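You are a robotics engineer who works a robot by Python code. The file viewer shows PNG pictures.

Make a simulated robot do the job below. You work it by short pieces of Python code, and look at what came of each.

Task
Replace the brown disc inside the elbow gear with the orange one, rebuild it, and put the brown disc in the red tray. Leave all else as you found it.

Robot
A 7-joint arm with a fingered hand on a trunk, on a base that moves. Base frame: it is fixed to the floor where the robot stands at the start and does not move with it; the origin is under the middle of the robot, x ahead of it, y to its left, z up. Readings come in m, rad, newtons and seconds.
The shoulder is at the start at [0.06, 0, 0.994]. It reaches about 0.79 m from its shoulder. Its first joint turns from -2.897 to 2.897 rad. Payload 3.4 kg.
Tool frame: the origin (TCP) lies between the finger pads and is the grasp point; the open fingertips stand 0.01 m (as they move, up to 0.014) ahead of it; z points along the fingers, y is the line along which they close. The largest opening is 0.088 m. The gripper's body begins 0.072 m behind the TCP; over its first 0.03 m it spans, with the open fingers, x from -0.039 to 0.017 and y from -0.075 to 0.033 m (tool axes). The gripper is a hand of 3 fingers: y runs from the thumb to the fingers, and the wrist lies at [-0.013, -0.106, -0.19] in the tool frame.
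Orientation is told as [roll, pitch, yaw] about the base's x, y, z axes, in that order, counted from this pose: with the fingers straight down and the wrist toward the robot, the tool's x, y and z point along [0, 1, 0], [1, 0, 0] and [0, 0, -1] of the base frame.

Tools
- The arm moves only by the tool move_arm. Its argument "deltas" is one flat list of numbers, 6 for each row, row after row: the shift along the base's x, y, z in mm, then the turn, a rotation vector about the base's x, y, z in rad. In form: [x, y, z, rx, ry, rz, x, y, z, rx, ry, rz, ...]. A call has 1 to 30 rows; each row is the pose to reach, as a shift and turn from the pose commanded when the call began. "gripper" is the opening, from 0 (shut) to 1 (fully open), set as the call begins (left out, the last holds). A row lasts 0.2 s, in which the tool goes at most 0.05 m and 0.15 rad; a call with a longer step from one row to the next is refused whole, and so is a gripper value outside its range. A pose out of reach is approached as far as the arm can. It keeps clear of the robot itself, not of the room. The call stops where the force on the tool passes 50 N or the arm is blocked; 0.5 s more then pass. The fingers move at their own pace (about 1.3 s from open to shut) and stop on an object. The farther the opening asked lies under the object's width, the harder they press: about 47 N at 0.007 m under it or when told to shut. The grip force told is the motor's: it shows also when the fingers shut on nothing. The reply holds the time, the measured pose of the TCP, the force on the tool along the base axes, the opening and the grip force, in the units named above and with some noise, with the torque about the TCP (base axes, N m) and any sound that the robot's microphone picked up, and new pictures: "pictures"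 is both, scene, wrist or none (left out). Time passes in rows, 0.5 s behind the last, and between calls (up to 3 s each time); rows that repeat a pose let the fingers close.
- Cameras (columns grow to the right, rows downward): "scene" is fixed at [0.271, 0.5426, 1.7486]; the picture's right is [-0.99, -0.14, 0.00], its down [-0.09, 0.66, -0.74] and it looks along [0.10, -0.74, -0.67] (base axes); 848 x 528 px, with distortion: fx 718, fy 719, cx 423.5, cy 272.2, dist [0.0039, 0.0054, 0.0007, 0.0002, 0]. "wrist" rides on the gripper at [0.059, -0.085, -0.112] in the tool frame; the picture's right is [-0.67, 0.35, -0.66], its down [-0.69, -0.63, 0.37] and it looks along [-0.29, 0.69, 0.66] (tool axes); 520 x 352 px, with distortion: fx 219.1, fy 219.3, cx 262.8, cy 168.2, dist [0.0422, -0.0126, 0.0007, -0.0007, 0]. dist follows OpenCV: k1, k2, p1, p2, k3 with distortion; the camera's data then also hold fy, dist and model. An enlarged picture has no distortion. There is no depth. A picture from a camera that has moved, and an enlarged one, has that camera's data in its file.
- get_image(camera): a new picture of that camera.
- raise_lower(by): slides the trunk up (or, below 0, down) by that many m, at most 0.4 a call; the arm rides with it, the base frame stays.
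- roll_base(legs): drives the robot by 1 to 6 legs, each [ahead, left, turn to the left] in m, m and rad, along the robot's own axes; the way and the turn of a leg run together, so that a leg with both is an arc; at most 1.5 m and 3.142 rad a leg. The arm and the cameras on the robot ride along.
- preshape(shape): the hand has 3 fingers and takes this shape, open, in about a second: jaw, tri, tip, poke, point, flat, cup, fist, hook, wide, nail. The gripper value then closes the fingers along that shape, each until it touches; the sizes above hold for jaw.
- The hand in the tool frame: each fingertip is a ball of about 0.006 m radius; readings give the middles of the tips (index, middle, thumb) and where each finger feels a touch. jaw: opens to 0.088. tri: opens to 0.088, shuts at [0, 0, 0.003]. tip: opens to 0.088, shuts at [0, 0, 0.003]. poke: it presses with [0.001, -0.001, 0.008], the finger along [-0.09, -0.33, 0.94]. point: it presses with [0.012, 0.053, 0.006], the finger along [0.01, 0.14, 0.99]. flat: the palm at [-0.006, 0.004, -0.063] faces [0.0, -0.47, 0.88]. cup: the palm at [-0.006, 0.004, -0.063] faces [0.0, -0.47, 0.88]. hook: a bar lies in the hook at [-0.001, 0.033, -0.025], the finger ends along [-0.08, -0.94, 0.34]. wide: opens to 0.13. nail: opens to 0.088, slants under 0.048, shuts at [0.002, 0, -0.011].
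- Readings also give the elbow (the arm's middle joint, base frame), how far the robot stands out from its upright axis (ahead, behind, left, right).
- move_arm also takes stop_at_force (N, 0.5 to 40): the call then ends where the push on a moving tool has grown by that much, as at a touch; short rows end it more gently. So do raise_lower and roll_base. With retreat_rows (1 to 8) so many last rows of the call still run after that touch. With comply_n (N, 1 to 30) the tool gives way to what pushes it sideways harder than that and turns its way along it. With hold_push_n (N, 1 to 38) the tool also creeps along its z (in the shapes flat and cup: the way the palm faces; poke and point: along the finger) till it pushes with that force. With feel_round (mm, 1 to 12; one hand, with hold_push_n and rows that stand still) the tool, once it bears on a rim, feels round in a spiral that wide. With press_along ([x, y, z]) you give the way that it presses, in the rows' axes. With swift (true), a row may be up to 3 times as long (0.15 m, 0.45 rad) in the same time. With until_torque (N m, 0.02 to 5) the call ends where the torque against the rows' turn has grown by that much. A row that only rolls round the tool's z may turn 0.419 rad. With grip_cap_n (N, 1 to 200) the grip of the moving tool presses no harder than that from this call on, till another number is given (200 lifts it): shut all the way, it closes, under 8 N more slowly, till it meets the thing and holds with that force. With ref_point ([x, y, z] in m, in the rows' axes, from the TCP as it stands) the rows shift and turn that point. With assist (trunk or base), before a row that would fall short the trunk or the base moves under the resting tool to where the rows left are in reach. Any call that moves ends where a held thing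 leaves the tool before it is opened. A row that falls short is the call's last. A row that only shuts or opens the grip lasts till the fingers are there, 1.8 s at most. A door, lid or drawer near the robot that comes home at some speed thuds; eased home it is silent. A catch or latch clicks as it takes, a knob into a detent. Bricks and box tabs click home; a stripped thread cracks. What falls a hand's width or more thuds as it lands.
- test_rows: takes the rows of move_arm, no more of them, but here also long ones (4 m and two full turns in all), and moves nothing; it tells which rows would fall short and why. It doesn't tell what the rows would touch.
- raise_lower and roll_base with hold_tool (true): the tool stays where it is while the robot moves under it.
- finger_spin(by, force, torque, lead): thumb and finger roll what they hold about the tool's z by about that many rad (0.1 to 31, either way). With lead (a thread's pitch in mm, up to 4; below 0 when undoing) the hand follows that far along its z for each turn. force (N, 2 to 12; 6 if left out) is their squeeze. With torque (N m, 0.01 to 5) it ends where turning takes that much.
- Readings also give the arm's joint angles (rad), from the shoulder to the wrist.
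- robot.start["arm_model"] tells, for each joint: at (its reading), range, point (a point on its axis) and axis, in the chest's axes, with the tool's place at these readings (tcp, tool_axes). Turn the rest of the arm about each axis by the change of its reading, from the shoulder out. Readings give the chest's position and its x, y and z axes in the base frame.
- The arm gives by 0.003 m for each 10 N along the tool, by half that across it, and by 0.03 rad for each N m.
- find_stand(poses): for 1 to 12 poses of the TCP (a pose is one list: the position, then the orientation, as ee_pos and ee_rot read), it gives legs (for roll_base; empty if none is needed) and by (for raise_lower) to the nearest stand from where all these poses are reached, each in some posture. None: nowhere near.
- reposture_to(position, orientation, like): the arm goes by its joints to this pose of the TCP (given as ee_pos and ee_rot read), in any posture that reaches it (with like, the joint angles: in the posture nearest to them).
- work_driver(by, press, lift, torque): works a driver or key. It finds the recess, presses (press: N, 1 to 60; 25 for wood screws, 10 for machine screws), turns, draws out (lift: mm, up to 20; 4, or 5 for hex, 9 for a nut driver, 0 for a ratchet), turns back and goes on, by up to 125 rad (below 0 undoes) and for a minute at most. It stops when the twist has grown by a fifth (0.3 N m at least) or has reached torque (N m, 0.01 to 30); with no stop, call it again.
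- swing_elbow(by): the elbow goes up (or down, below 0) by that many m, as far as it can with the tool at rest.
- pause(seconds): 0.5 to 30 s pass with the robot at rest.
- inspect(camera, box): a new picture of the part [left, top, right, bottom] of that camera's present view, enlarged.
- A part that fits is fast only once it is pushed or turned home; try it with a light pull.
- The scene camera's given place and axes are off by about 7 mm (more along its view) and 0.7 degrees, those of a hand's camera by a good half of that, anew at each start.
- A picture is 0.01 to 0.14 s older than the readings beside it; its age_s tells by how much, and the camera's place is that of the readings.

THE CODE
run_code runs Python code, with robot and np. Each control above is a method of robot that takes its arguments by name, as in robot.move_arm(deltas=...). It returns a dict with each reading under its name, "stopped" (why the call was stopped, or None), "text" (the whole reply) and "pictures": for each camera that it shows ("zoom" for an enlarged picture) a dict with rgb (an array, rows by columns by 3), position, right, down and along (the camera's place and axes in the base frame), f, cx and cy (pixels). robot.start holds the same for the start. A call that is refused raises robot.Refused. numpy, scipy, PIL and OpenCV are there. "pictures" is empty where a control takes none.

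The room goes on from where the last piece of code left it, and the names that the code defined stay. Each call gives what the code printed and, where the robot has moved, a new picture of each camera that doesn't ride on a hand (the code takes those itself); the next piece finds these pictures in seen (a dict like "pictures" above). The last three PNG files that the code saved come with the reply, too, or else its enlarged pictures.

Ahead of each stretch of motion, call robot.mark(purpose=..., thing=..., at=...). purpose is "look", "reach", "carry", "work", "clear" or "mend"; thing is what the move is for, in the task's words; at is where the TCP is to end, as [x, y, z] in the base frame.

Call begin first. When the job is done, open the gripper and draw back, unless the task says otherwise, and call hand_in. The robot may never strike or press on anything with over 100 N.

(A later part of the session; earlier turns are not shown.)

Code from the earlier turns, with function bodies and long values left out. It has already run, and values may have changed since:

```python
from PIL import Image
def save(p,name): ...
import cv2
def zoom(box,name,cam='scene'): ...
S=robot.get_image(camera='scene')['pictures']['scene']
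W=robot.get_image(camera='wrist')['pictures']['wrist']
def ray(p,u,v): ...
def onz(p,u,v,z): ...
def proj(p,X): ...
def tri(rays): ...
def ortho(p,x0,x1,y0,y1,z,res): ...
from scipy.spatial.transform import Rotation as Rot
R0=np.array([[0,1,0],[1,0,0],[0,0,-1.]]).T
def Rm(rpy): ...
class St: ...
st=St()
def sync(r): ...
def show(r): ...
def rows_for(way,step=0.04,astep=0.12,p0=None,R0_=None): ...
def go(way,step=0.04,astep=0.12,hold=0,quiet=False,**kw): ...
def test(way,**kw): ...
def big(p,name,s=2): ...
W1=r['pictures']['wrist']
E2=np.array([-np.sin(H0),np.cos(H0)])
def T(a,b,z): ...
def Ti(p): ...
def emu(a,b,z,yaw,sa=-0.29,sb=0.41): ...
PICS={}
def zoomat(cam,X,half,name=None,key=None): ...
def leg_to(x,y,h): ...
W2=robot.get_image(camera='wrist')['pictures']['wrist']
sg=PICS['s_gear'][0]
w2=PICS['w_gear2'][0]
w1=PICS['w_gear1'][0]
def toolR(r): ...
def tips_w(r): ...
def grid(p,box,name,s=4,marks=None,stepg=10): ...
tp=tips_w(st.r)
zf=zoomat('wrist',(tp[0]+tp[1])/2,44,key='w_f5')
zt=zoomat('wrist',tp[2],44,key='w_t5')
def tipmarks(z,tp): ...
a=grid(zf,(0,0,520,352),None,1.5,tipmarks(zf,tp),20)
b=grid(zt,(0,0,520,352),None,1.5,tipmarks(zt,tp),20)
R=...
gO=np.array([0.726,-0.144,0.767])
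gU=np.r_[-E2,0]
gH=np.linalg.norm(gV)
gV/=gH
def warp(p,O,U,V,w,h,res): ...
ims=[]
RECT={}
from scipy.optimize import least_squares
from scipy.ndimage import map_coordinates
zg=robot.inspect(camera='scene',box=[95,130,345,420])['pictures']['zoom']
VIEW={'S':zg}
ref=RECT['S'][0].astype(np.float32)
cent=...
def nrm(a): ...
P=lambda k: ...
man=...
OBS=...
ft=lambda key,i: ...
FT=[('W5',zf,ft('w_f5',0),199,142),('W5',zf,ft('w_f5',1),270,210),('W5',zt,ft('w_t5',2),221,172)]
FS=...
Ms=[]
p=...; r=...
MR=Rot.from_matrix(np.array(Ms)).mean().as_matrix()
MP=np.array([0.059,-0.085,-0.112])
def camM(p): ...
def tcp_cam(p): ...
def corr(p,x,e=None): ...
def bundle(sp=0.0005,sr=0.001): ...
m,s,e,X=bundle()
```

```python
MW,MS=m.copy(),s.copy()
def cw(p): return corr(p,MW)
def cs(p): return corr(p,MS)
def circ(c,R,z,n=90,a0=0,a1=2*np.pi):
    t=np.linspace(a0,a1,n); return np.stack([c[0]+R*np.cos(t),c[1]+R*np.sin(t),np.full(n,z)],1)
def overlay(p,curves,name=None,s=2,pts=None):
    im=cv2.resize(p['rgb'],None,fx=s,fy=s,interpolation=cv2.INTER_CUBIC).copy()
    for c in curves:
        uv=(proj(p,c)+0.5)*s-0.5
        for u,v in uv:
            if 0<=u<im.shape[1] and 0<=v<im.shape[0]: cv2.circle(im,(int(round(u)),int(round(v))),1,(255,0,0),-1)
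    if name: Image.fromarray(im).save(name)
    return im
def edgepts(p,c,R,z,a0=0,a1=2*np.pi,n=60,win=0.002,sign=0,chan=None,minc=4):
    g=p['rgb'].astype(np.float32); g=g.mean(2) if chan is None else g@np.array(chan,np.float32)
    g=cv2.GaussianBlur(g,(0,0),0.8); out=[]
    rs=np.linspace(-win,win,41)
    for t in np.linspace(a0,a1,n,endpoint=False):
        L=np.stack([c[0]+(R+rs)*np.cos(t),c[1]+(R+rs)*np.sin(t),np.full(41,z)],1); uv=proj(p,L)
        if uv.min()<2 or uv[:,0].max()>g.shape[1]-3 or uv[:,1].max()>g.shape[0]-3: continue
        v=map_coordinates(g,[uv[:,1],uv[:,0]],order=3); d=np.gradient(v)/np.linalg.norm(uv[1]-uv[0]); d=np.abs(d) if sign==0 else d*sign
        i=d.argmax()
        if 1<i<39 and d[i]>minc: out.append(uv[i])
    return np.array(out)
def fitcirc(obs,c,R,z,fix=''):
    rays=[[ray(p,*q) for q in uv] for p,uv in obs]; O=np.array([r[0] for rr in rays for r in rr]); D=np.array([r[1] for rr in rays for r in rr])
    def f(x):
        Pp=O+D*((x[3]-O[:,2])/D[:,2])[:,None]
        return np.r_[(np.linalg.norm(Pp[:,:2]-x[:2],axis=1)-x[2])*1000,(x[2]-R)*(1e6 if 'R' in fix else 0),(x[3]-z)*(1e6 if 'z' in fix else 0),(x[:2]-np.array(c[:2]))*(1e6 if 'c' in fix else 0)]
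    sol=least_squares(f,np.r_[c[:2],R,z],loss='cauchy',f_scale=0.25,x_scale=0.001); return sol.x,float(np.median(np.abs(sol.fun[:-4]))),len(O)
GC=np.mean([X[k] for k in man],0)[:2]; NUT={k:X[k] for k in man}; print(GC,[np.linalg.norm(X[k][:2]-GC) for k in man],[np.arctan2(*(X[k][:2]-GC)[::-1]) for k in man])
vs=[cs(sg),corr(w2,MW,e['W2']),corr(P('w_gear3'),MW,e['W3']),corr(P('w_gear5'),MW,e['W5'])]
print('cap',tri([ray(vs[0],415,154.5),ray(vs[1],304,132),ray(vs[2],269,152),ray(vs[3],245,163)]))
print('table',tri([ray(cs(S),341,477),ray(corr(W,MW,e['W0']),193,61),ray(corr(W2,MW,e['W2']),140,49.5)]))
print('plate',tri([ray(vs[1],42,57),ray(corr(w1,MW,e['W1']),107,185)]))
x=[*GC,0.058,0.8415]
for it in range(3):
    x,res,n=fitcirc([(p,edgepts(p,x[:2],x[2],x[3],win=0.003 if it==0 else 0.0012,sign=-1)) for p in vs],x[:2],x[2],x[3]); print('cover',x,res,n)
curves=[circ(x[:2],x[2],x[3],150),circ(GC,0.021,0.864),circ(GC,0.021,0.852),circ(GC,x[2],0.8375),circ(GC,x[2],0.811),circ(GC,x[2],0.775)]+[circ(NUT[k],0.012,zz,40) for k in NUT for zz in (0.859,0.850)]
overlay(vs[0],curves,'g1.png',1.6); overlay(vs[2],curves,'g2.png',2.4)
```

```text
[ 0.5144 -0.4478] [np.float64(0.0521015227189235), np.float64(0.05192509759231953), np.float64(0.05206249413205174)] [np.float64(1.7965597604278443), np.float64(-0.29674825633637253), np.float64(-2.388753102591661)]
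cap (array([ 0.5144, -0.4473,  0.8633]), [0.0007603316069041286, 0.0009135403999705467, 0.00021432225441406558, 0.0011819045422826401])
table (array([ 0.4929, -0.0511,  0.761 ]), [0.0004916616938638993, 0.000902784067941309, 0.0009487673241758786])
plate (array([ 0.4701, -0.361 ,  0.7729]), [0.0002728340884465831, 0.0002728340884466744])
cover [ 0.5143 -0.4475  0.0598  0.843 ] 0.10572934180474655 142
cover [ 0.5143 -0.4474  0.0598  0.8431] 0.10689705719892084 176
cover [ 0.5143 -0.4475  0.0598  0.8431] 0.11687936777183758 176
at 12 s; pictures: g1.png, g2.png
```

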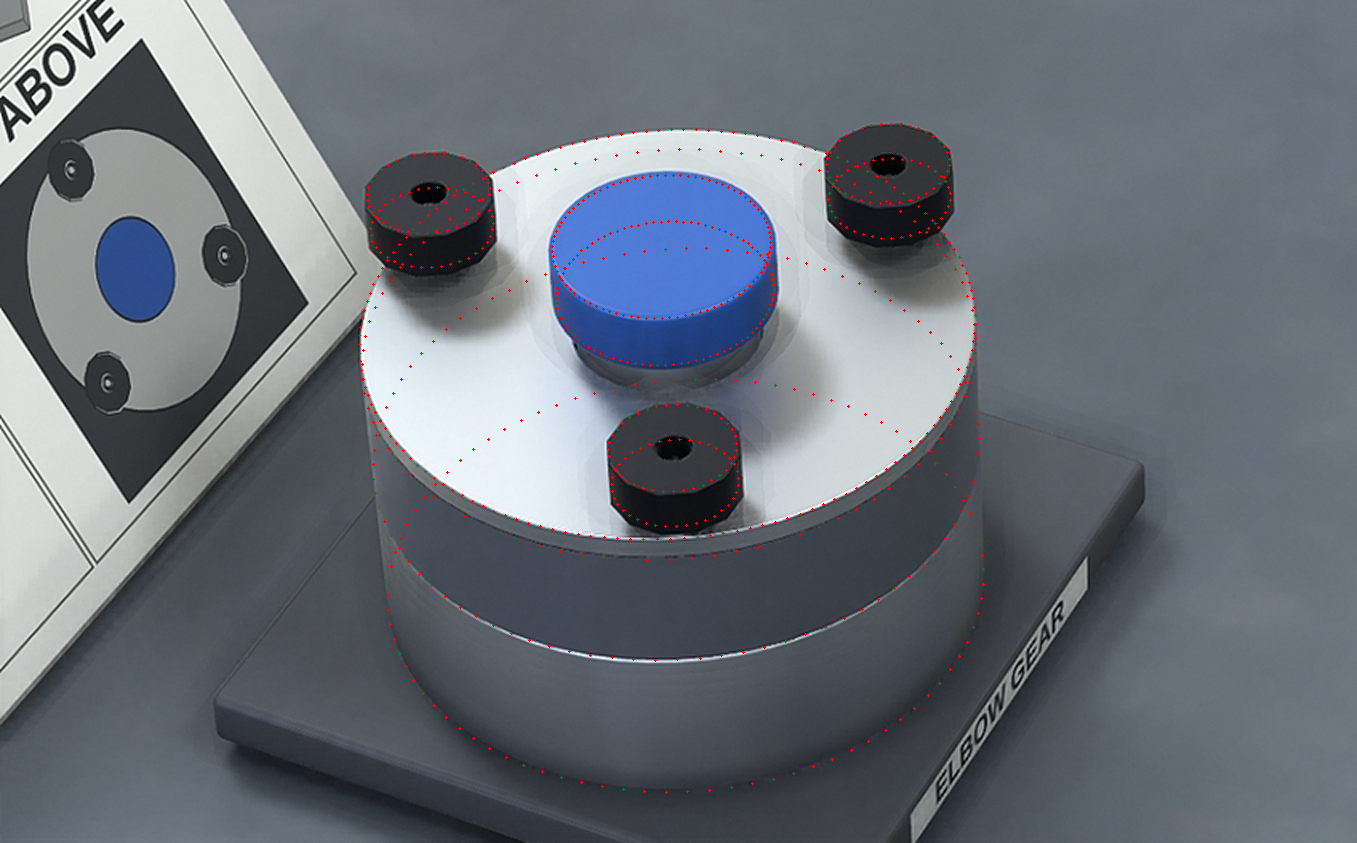

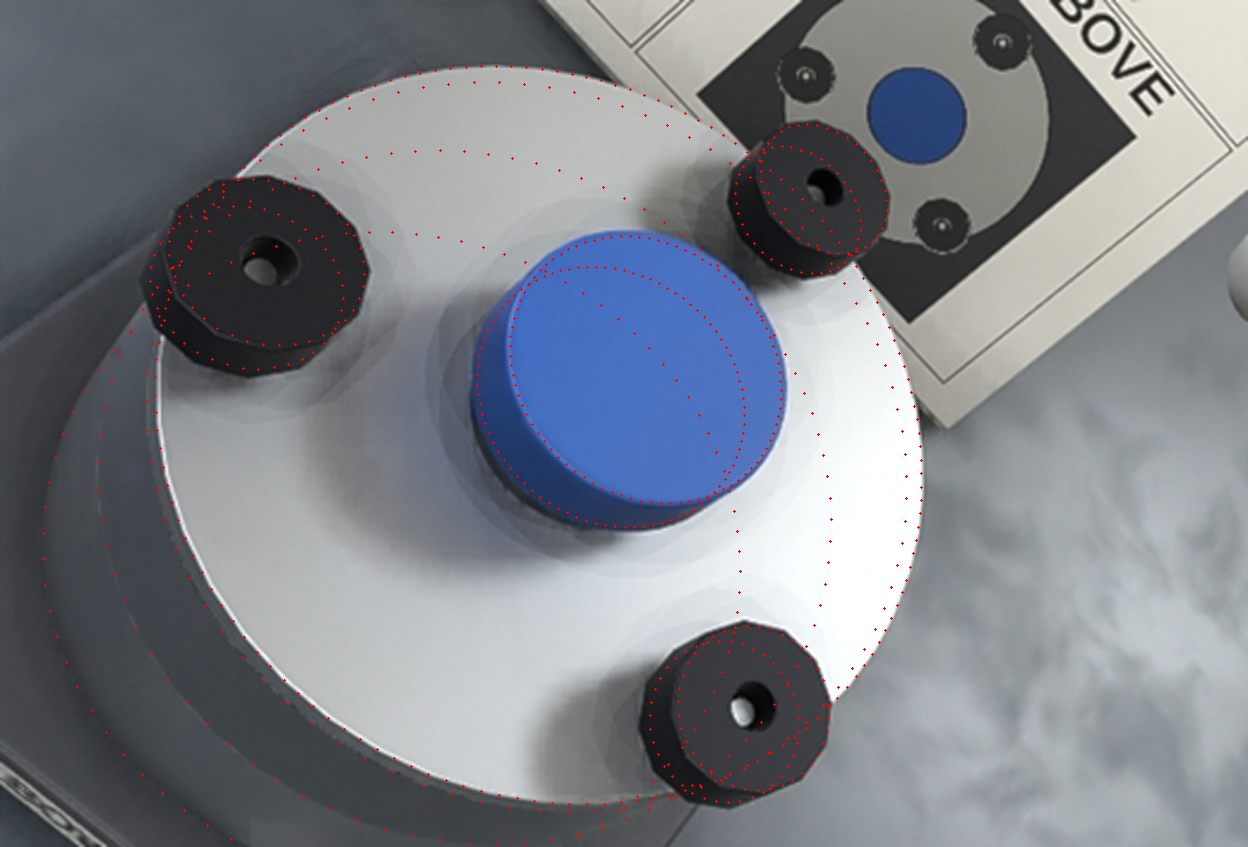

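```python
GC=np.array([0.5143,-0.4475])
def est(setit=True,pr=False):
    p=robot.get_image(camera='wrist')['pictures']['wrist']; t,R=tcp_cam(p); Q=Rot.from_matrix(R@R0.T)
    if pr: print('  est',t,Q.as_euler('xyz'),'cmd-est',(st.p-t)*1000,'read-est',(np.array(st.r['ee_pos'])-t)*1000)
    if setit: st.p=t; st.R=Q
    return t,Q
def axes(yaw): return np.array([-np.sin(yaw),np.cos(yaw),0]),np.array([np.cos(yaw),np.sin(yaw),0])  # tool x, tool y
def grip(g,**kw):
    r=robot.move_arm(deltas=[0.]*6,gripper=g,**kw); st.r=r; show(r); print('   tips',r['fingertips']); return r
def look(X,wh=80,sh=70,key=None):
    a=cw(zoomat('wrist',X,wh)); b=cs(zoomat('scene',X,sh))
    A=cv2.resize(a['rgb'],None,fx=1.5,fy=1.5,interpolation=cv2.INTER_CUBIC); B=b['rgb']; h=max(A.shape[0],B.shape[0])
    pad=lambda I:np.pad(I,((0,h-I.shape[0]),(0,0),(0,0)))
    Image.fromarray(np.hstack([pad(A),pad(B)])).save('look.png')
    if key: PICS[key]=(a,b,dict(st.r))
    return a,b
est(pr=True)
YC=-0.80; tx,ty=axes(YC)
pc=np.r_[GC,0.8605]+0.001*tx
robot.mark(purpose='reach',thing='blue cap of the elbow gear',at=list(pc))
r=go([(pc+[0,0,0.015],YC,0.025),(pc,YC,0.008)])
est(False,True)
r=grip(0.0,grip_cap_n=30); est(False,True)
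a,b=look([*GC,0.857],key='cap_grip')
```

```text
est [ 0.5127 -0.4476  0.9178] [ 0.0038  0.0026 -0.8053] cmd-est [-2.6604 -1.4377 -2.7552] read-est [ 0.4396 -2.0377  0.3448]
t 12.9 pos [0.515, -0.4482, 0.8581] rot [-0.002, -0.006, -0.794] F [0.0, 0.9, -0.3] T [0.02, -0.02, 0.03] w 0.0601 ff 0.1 stop None
   > joints allow a turn about the tool's z of: [1.571, -2.269]
  est [ 0.5147 -0.4481  0.8582] [-0.0036 -0.0047 -0.7936] cmd-est [0.2907 1.3228 2.2875] read-est [ 0.2734 -0.0739 -0.1125]
t 14.5 pos [0.5149, -0.4483, 0.8582] rot [-0.002, -0.006, -0.794] F [0.4, -0.7, -0.5] T [0.02, -0.03, -0.01] w 0.0366 ff 29.7 stop None
   > mean force: [0.21, -0.17, 0.14]
   > touch: [[0.0039, 0.0201, 0.0028], [-0.0078, 0.02, 0.0033], [0.0, -0.0233, 0.0022]]
   > joints allow a turn about the tool's z of: [1.571, -2.269]
   tips [[0.0053, 0.0226, 0.0032], [-0.0104, 0.0232, 0.0024], [-0.0004, -0.0273, 0.0019]]
  est [ 0.5147 -0.4481  0.858 ] [-0.0035 -0.0042 -0.7937] cmd-est [0.3276 1.281  2.5319] read-est [ 0.2103 -0.2157  0.2319]
at 15 s; pictures: scene, look.png
```

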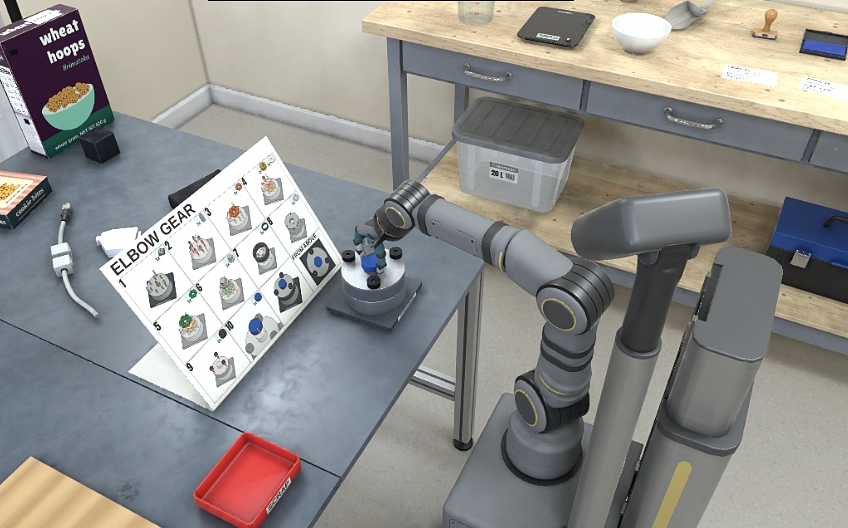

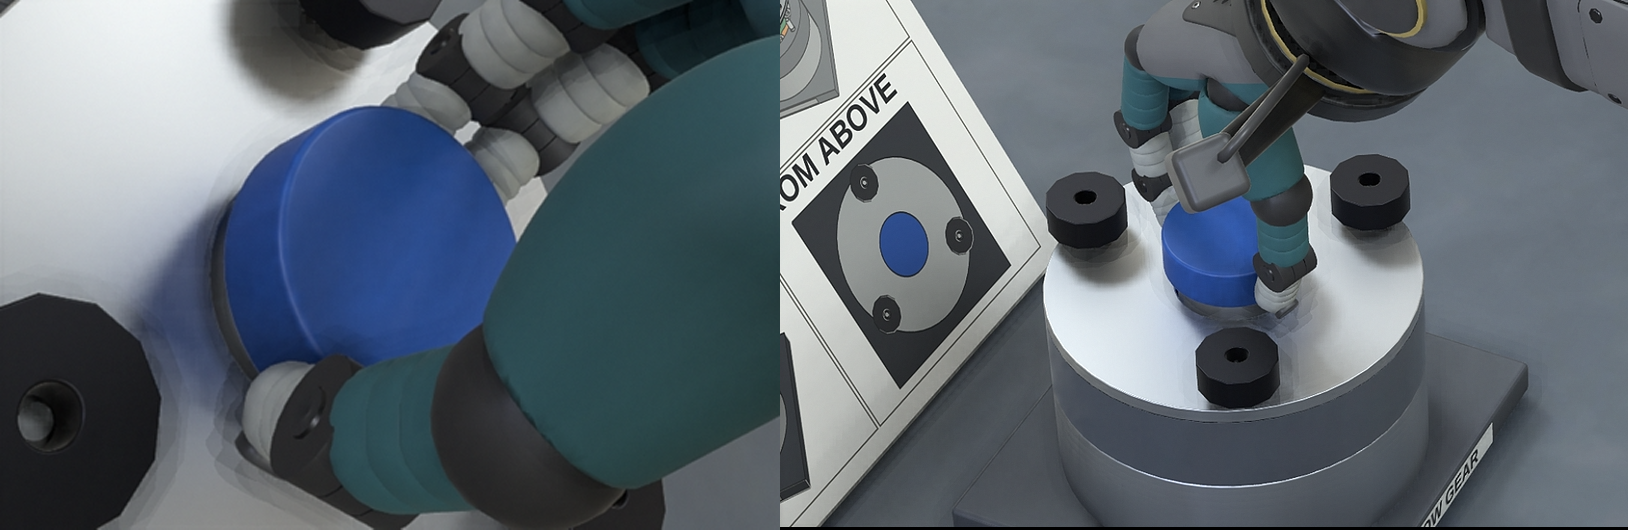

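```python
REC={}
t,Q=est(); REC['cap_pick']=(t.copy(),Q,st.r['fingertips'])
robot.mark(purpose='work',thing='blue cap of the elbow gear',at=list(t+[0,0,0.02]))
r=go([(t+[0,0,0.008],None,0.002),(t+[0,0,0.022],None,0.005)],stop_at_force=30)
est(False,True)
a,b=look([*GC,0.865],key='cap_up')
```

```text
t 16.4 pos [0.5157, -0.4496, 0.882] rot [-0.004, -0.005, -0.791] F [-1.1, -0.4, -0.1] T [-0.05, -0.05, -0.02] w 0.0234 ff 29.7 stop None
   > touch: [[-0.0004, 0.0196, 0.0029], [-0.0102, 0.0193, 0.0029], [0.0019, -0.0232, 0.0018]]
   > joints allow a turn about the tool's z of: [1.571, -2.094]
   > heard: pop
  est [ 0.5161 -0.4483  0.8823] [-0.0022 -0.0062 -0.7935] cmd-est [-1.3742  0.2539 -2.2933] read-est [-0.3639 -1.2618 -0.2614]
at 16 s; pictures: scene, look.png
```

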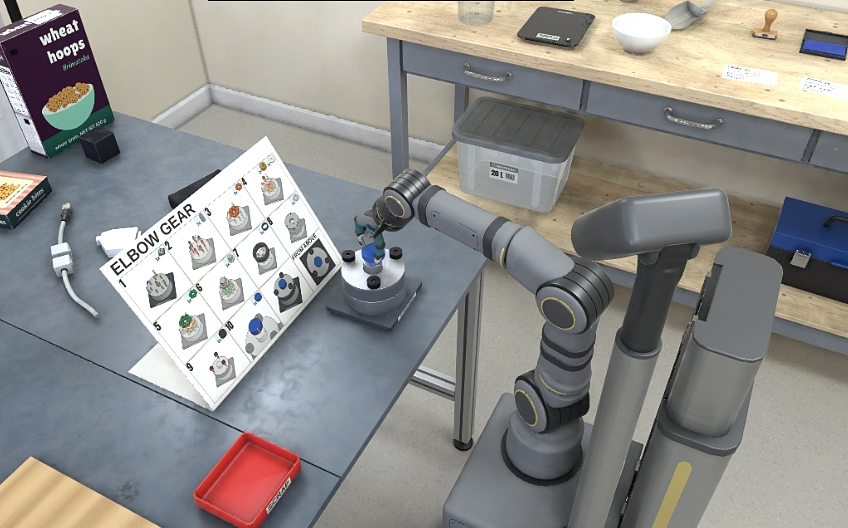

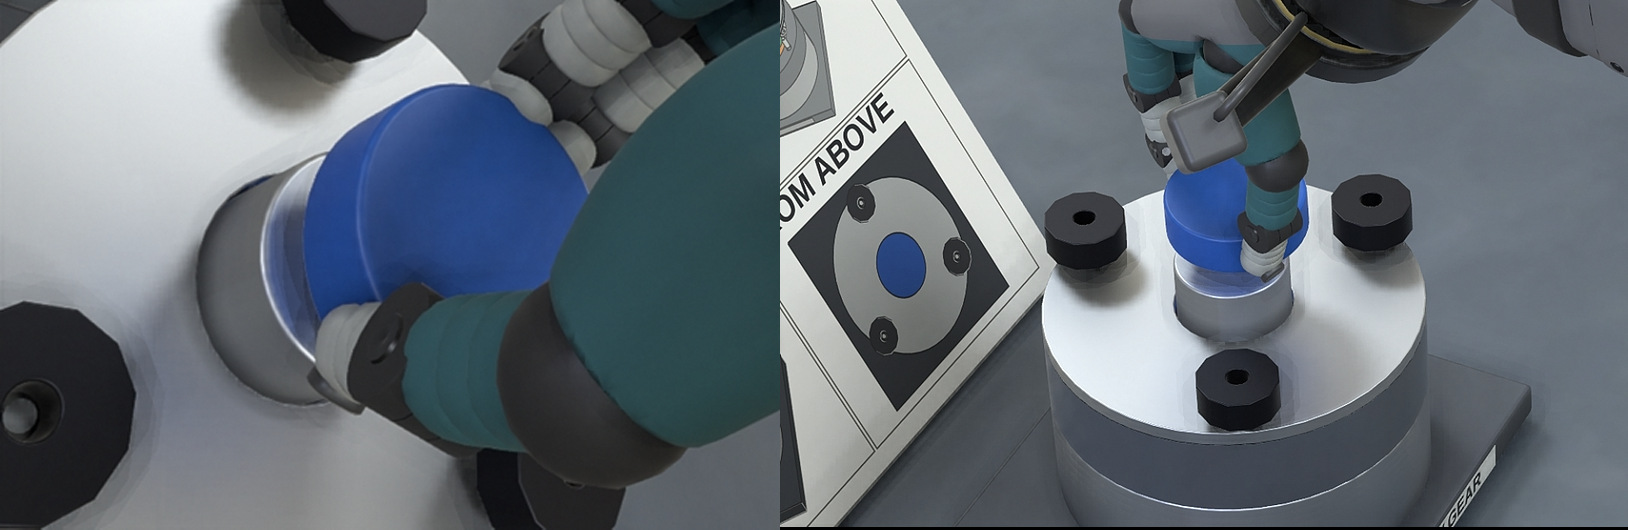

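```python
print(st.r['fingertips'])
ZT=0.762
pcap=T(0.06,0.45,ZT+0.0075)
robot.mark(purpose='carry',thing='blue cap',at=list(pcap))
t=st.p.copy()
r=go([(t+[0,0,0.012],None),(np.r_[(t[:2]+pcap[:2])/2,0.893],None),(pcap+[0,0,0.09],None),(pcap+[0,0,0.012],None,0.03)],grip_cap_n=10)
print(r['fingertips']); est(False,True)
a,b=look(st.p,key='cap_pre')
```

```text
[[-0.0001, 0.0183, 0.0027], [-0.0102, 0.0165, 0.0026], [0.003, -0.0217, 0.0016]]
t 18.9 pos [0.4633, -0.2961, 0.783] rot [-0.001, -0.008, -0.794] F [-0.3, -0.6, -0.7] T [-0.03, -0.01, -0.02] w 0.0263 ff 7.3 stop None
   > touch: [[0.0047, 0.0188, 0.0018], [-0.0085, 0.0193, 0.0031], [0.0022, -0.0227, 0.0032]]
   > joints allow a turn about the tool's z of: [0.0, 0.0]
[[0.0053, 0.0195, 0.0025], [-0.009, 0.0178, 0.0046], [0.0029, -0.023, 0.0034]]
  est [ 0.4631 -0.2951  0.7832] [-0.0026 -0.0039 -0.7917] cmd-est [ 0.38   -0.6548 -1.6879] read-est [ 0.1501 -1.0479 -0.1879]
at 19 s; pictures: scene, look.png
```

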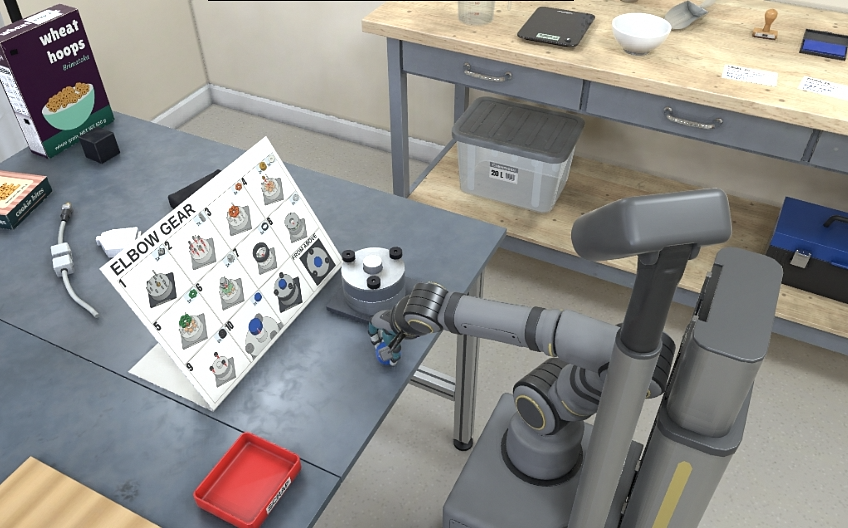

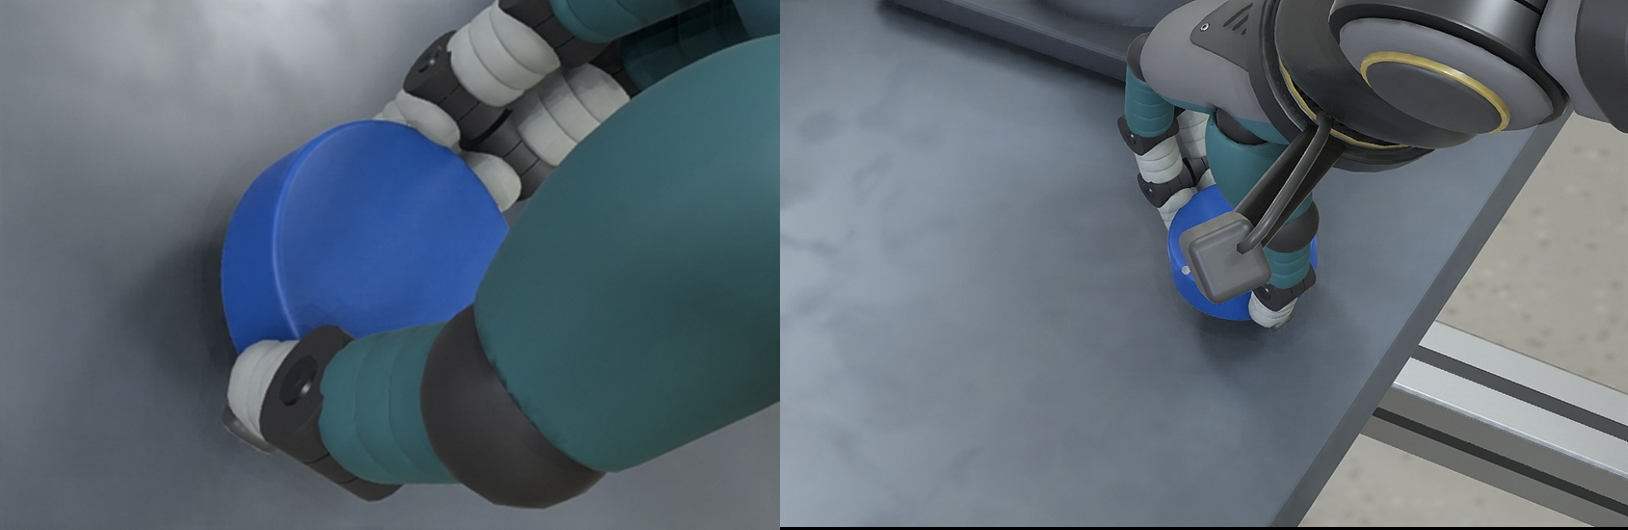

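```python
print(st.r['joint angles'],st.r['elbow'],st.r['chest position'])
t,Q=est()
r=go([(t-[0,0,0.018],None,0.003)],stop_at_force=3); print(r['fingertips']); est(False,True)
a,b=look(st.p,key='cap_down')
```

```text
[0.389, -0.658, 0.555, 2.351, -0.047, 0.824, 0.646] [0.0837, -0.1404, 0.9983] [0.1155, -0.2231, 0.7754]
t 20.8 pos [0.4632, -0.2979, 0.77] rot [-0.001, -0.008, -0.794] F [1.1, 1.3, 0.1] T [0.0, 0.01, -0.03] w 0.0276 ff 8.2 stop stopped in row 6: the force on the tool changed by as much as was asked; the commanded pose now lies on the row's line, as far along as the tool got
   > touch: [[0.0031, 0.0191, 0.0029], [-0.0091, 0.0188, 0.0031], [0.0039, -0.0234, 0.0028]]
   > joints allow a turn about the tool's z of: [0.0, -0.175]
   > stopped in row 6: the force on the tool changed by as much as was asked; the commanded pose now lies on the row's line, as far along as the tool got
[[0.0035, 0.0202, 0.0031], [-0.0091, 0.0187, 0.0027], [0.0036, -0.0235, 0.0029]]
  est [ 0.4636 -0.2951  0.7711] [-0.0026 -0.0052 -0.7918] cmd-est [-0.4327 -2.844  -1.0968] read-est [-0.4327 -2.844  -1.0968]
at 21 s; pictures: scene, look.png
```

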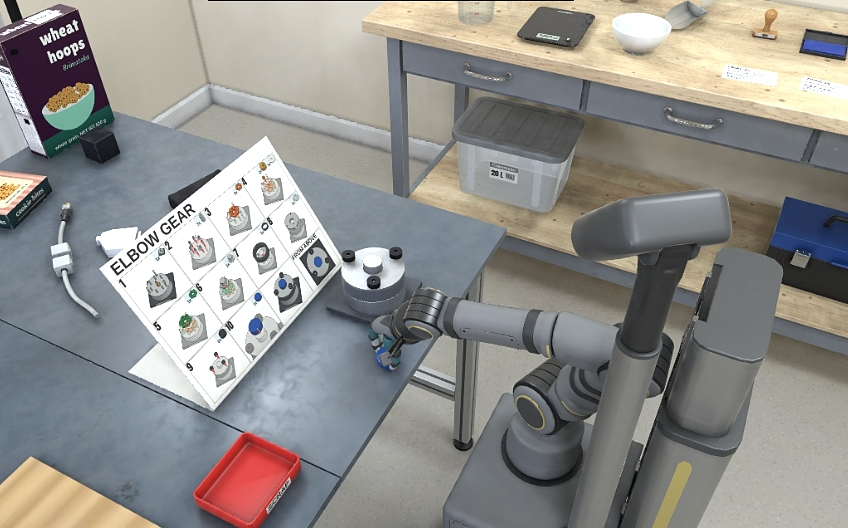

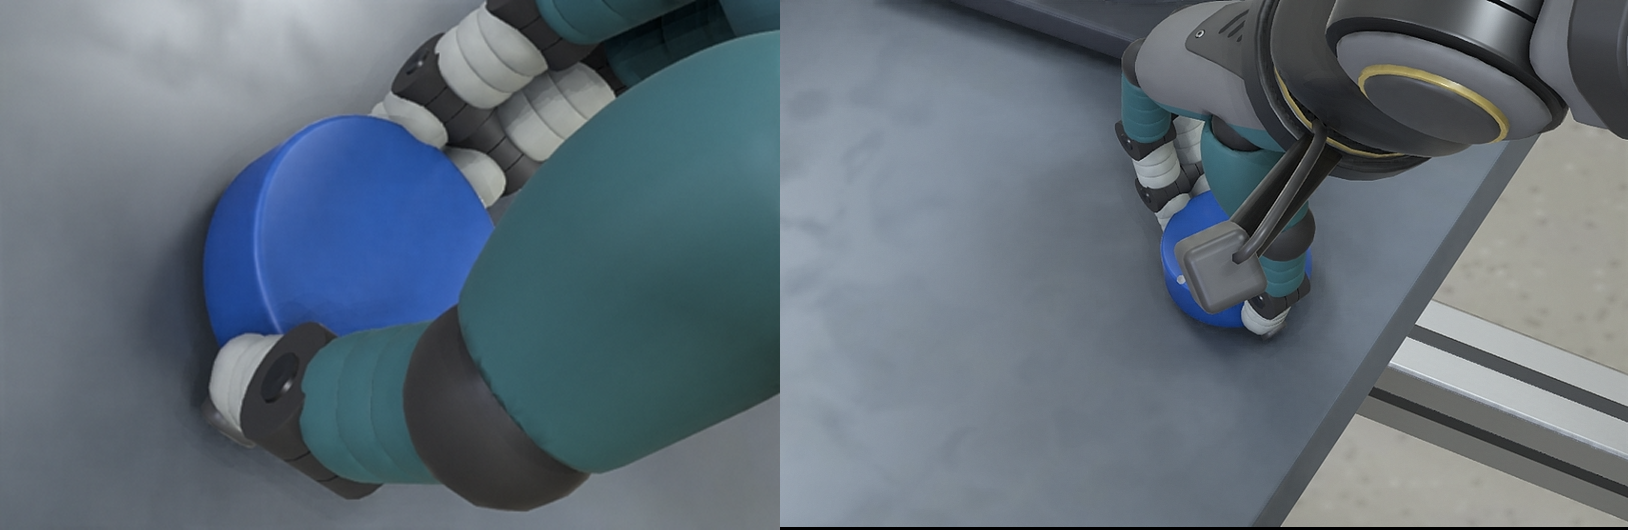

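```python
t,Q=est(); REC['cap_put']=(t.copy(),Q)
robot.mark(purpose='clear',thing='blue cap',at=list(t+[0,0,0.1]))
r=grip(0.62)
YL=-0.35
pn=np.r_[NUT['nutL'][:2],0.857]
r=go([(t+[0,0,0.03],None,0.03),(t+[0.005,-0.01,0.085],-0.7),(np.r_[(t[:2]+2*pn[:2])/3,0.90],-0.5),(pn+[0,0,0.045],YL)])
robot.mark(purpose='reach',thing='left thumb nut',at=list(pn))
r=robot.preshape(shape='tip'); st.r=r; show(r); print(r['fingertips']); est(False,True)
a,b=look(pn+[0,0,0.01],110,key='nutL_pre')
z=zoomat('scene',REC['cap_put'][0],70,'g1.png')
```

```text
t 22.6 pos [0.4631, -0.2979, 0.7699] rot [-0.001, -0.008, -0.794] F [-0.8, 0.0, -0.3] T [0.01, 0.03, -0.03] w 0.0572 ff 0.0 stop None
   > mean force: [-0.09, 0.25, 0.47]
   > joints allow a turn about the tool's z of: [0.0, -0.175]
   tips [[0.0055, 0.0329, 0.0036], [-0.0091, 0.0329, 0.0035], [0.0005, -0.0341, 0.0034]]
t 25.2 pos [0.5039, -0.3994, 0.9004] rot [0.002, 0.005, -0.351] F [-0.2, 0.3, 0.5] T [-0.03, -0.02, 0.02] w 0.0575 ff 0.0 stop None
   > joints allow a turn about the tool's z of: [1.92, -1.745]
t 26.1 pos [0.504, -0.3993, 0.9005] rot [0.002, 0.005, -0.351] F [0.8, -0.5, -0.4] T [-0.01, 0.02, 0.03] w 0.0757 ff 0.1 stop None
[[0.0019, 0.049, 0.0019], [-0.0075, -0.0034, -0.037], [-0.0007, -0.0499, 0.0006]]
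  est [ 0.5043 -0.3986  0.9009] [ 0.0028  0.004  -0.351 ] cmd-est [-1.6067  1.5762  1.102 ] read-est [-0.324  -0.7227 -0.398 ]
at 28 s; pictures: scene, look.png, g1.png
```

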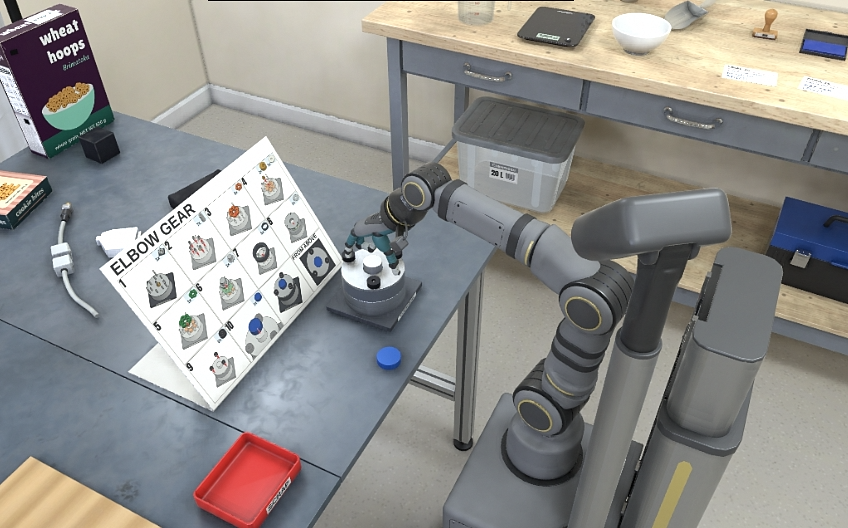

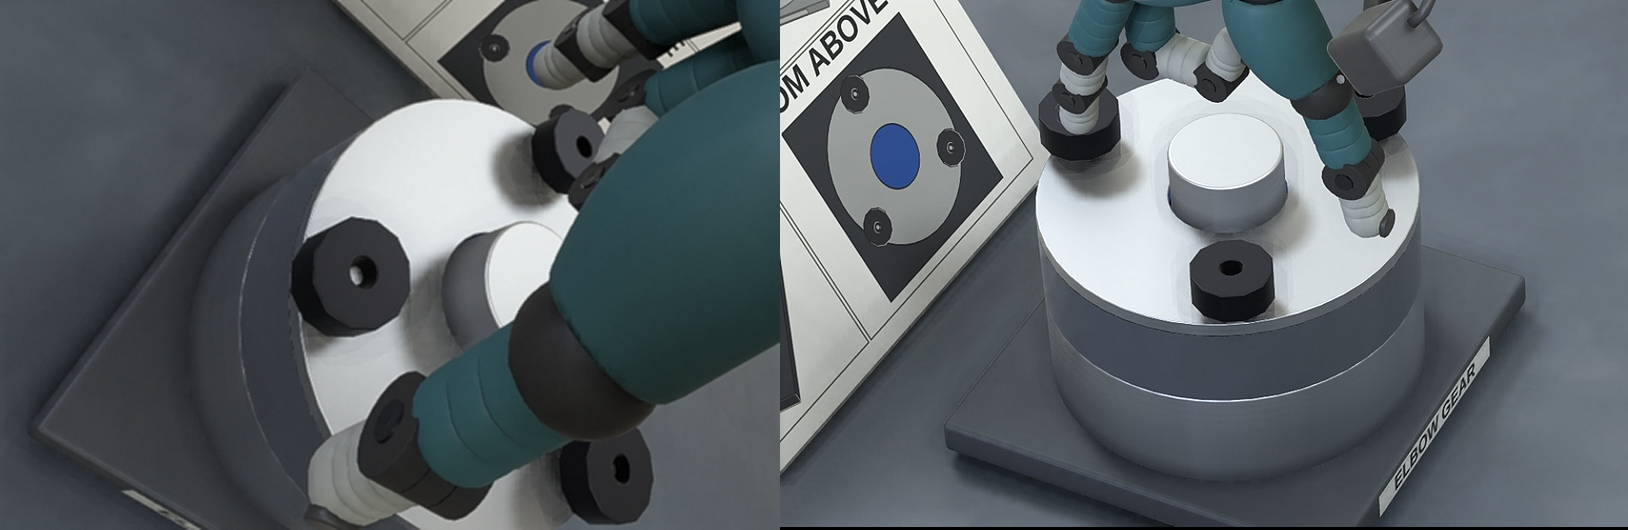

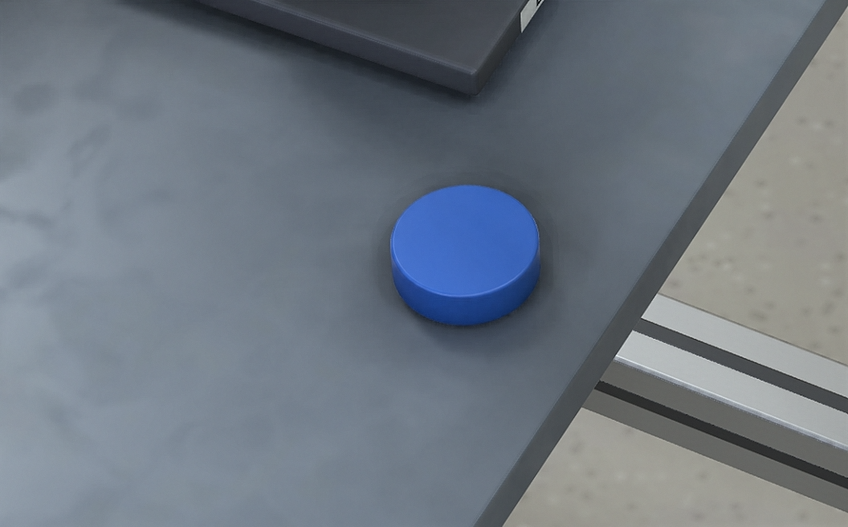

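```python
est()
r=go([(pn+[0,0,0.012],YL,0.012),(pn,YL,0.006)],gripper=0.42); print(r['fingertips']); est(False,True)
a,b=look(pn,70,key='nutL_at')
```

```text
t 31.9 pos [0.5021, -0.3978, 0.8573] rot [-0.006, -0.001, -0.353] F [-0.5, -0.4, 0.2] T [-0.01, 0.0, -0.03] w 0.0347 ff 0.0 stop None
   > joints allow a turn about the tool's z of: [2.094, -1.92]
[[0.0006, 0.0213, 0.0038], [-0.0086, -0.0028, -0.04], [0.0005, -0.0228, 0.0017]]
  est [ 0.5014 -0.3953  0.8571] [-0.0065 -0.0015 -0.3515] cmd-est [ 1.3171 -1.7072 -0.1123] read-est [ 0.6998 -2.5061  0.1877]
at 32 s; pictures: scene, look.png
```

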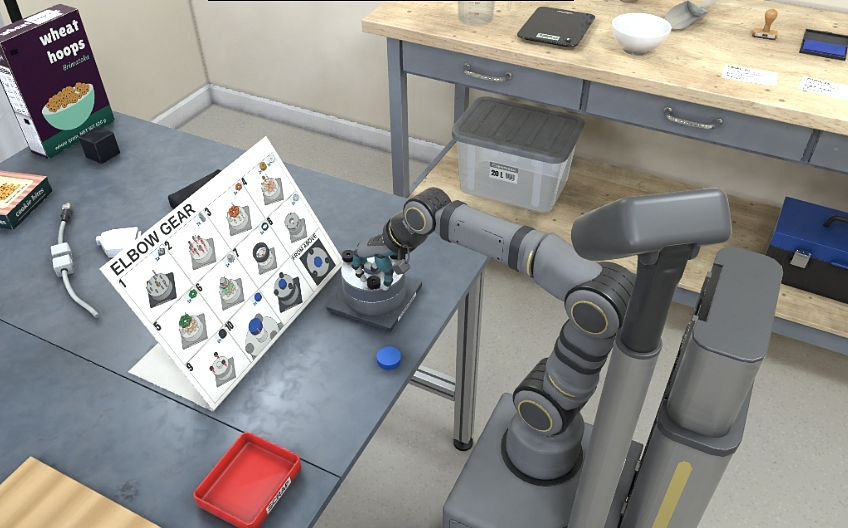

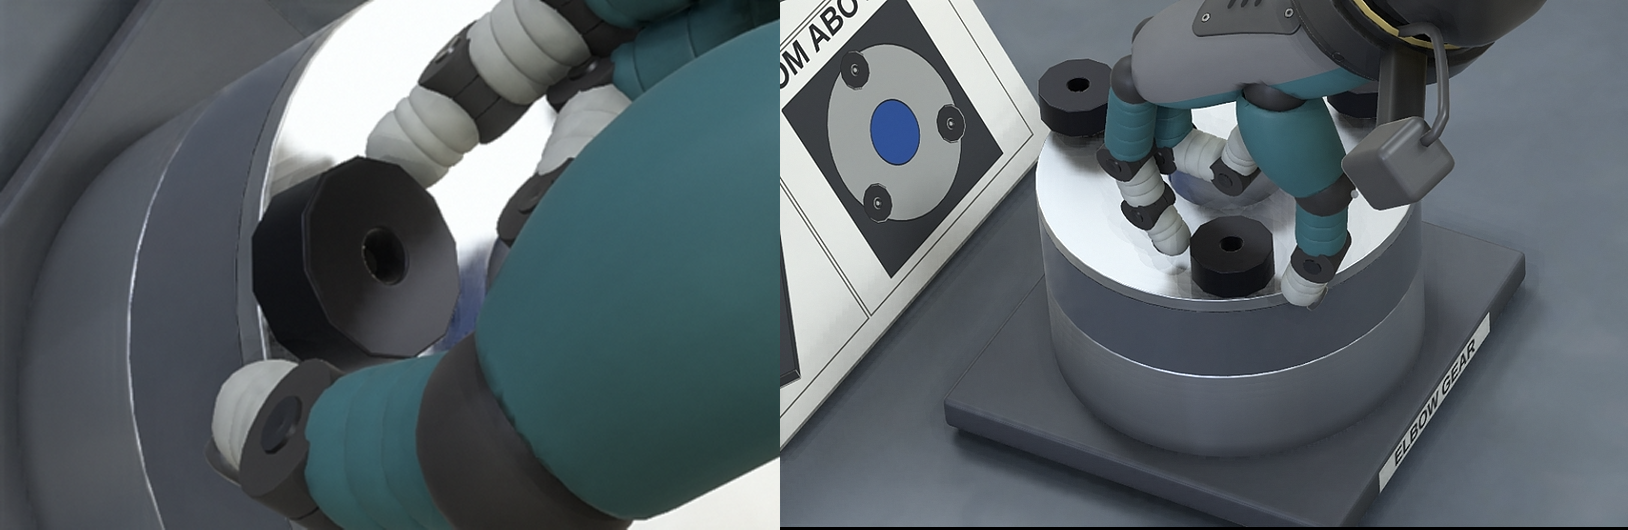

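```python
print(onz(a,385/1.5,255/1.5,0.859),onz(b,1232-780,243,0.859),NUT['nutL'])
est()
tx,ty=axes(YL)
robot.mark(purpose='work',thing='left thumb nut',at=list(pn))
r=go([(pn-0.0005*tx+0.0005*ty,YL)]); est(False,True)
r=robot.finger_spin(by=-6.28,lead=-1.0,force=6); st.r=r; show(r); print(r['fingertips']); est(False,True)
a,b=look(pn,70,key='nutL_1')
```

```text
[ 0.5027 -0.3976  0.859 ] [ 0.5022 -0.3971  0.859 ] [ 0.5027 -0.397   0.859 ]
t 32.7 pos [0.504, -0.3988, 0.8564] rot [0.001, 0.002, -0.35] F [-0.5, 0.0, -0.3] T [0.01, 0.02, -0.03] w 0.0375 ff 0.0 stop None
   > joints allow a turn about the tool's z of: [2.094, -1.92]
  est [ 0.5034 -0.3965  0.8579] [ 0.0028  0.0021 -0.3507] cmd-est [-0.4249 -1.103  -0.8585] read-est [ 0.5596 -2.2608 -1.4585]
t 66.8 pos [0.5022, -0.3993, 0.8588] rot [-0.005, 0.004, -0.356] F [-0.3, -0.1, -0.3] T [0.01, 0.0, 0.0] w 0.033 ff 0.1 stop None
   > mean force: [0.22, 0.09, -0.2]
   > fingers rolled: -6.283
   > strokes: 4
[[0.0001, 0.0226, 0.0044], [-0.0078, -0.0025, -0.0401], [-0.0006, -0.0236, 0.0025]]
  est [ 0.5012 -0.3989  0.8588] [-0.0054  0.0013 -0.3571] cmd-est [ 1.8504  1.2637 -1.8093] read-est [ 1.0348 -0.3942 -0.0093]
at 67 s; pictures: scene, look.png
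```

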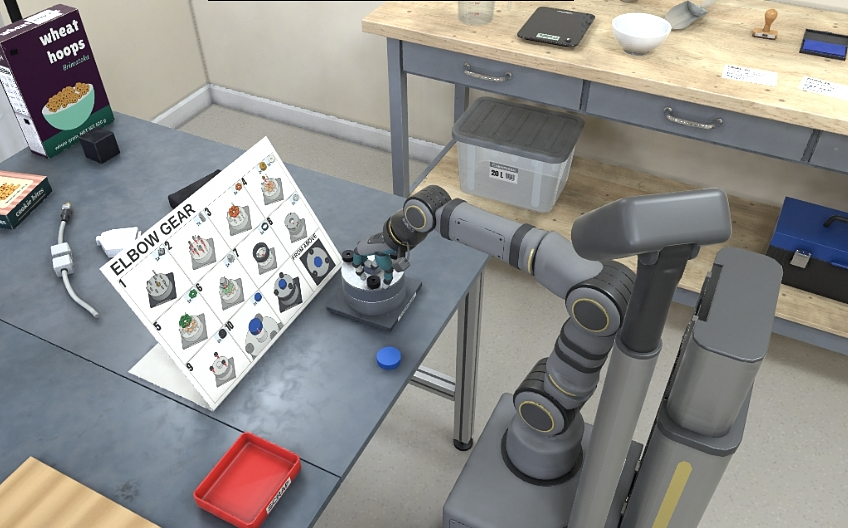

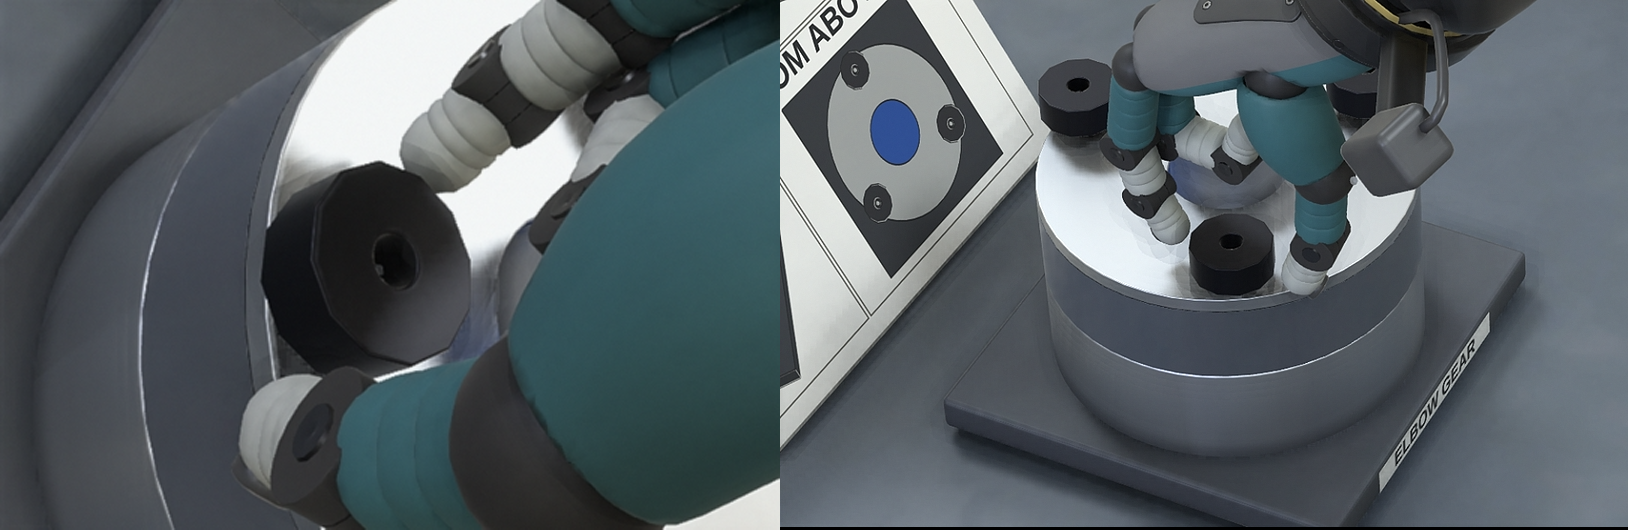

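```python
import time
def nut_top(p,c,z0):
    best=[]
    # silhouette of the head against the bright cover: far top edge and near bottom edge
    o,d=ray(p,*proj(p,np.r_[c[:2],z0])[0]); az=np.arctan2(d[1],d[0])
    top=edgepts(p,c,0.0122,z0,az-1.0,az+1.0,30,win=0.003,sign=1)
    return fitcirc([(p,top)],c,0.0122,z0,fix='cR')
for k in ('nutL_at','nutL_1'):
    print(k,nut_top(PICS[k][1],NUT['nutL'],0.859))
A=PICS['nutL_at'][1]; B=PICS['nutL_1'][1]
Image.fromarray(np.hstack([grid(A,(390,190,520,320),None,5),grid(B,(390,190,520,320),None,5)])).save('g1.png')
```

```text
nutL_at (array([ 0.5027, -0.397 ,  0.0122,  0.8592]), 0.13719980159310458, 30)
nutL_1 (array([ 0.5027, -0.397 ,  0.0122,  0.8601]), 0.1383714195103648, 30)
at 67 s; pictures: g1.png
```

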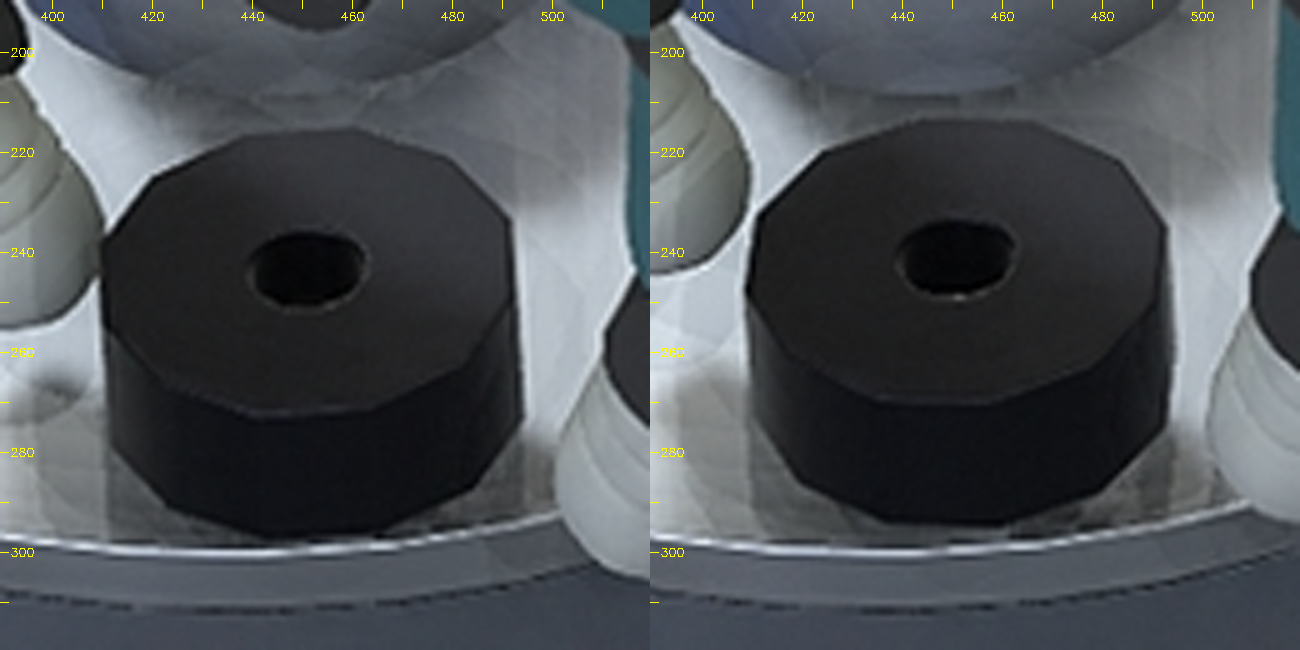

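```python
t0=time.time()
r=robot.finger_spin(by=-31,lead=-1.0,force=6); st.r=r; show(r); print(r['fingertips']); est(False,True)
a,b=look(pn+[0,0,0.004],70,key='nutL_2'); print(nut_top(b,NUT['nutL'],0.864),time.time()-t0)
```

```text
t 139.8 pos [0.5022, -0.3986, 0.8615] rot [-0.017, -0.005, 1.211] F [-0.4, -0.7, 0.4] T [0.0, -0.01, 0.01] w 0.0371 ff 0.0 stop None
   > mean force: [2.17, 2.28, 12.71]
   > fingers rolled: -17.279
   > strokes: 7
[[0.0001, 0.0194, 0.0028], [-0.0067, -0.0029, -0.0391], [0.0019, -0.0282, 0.0028]]
  est [ 0.5019 -0.3975  0.862 ] [-0.0162 -0.0068  1.2102] cmd-est [ 1.0669 -0.1252 -5.0479] read-est [ 0.2514 -1.0831 -0.5479]
(array([ 0.5027, -0.397 ,  0.0122,  0.8628]), 0.17122309941096195, 22) 213.74735164642334
at 140 s; pictures: scene, look.png
```

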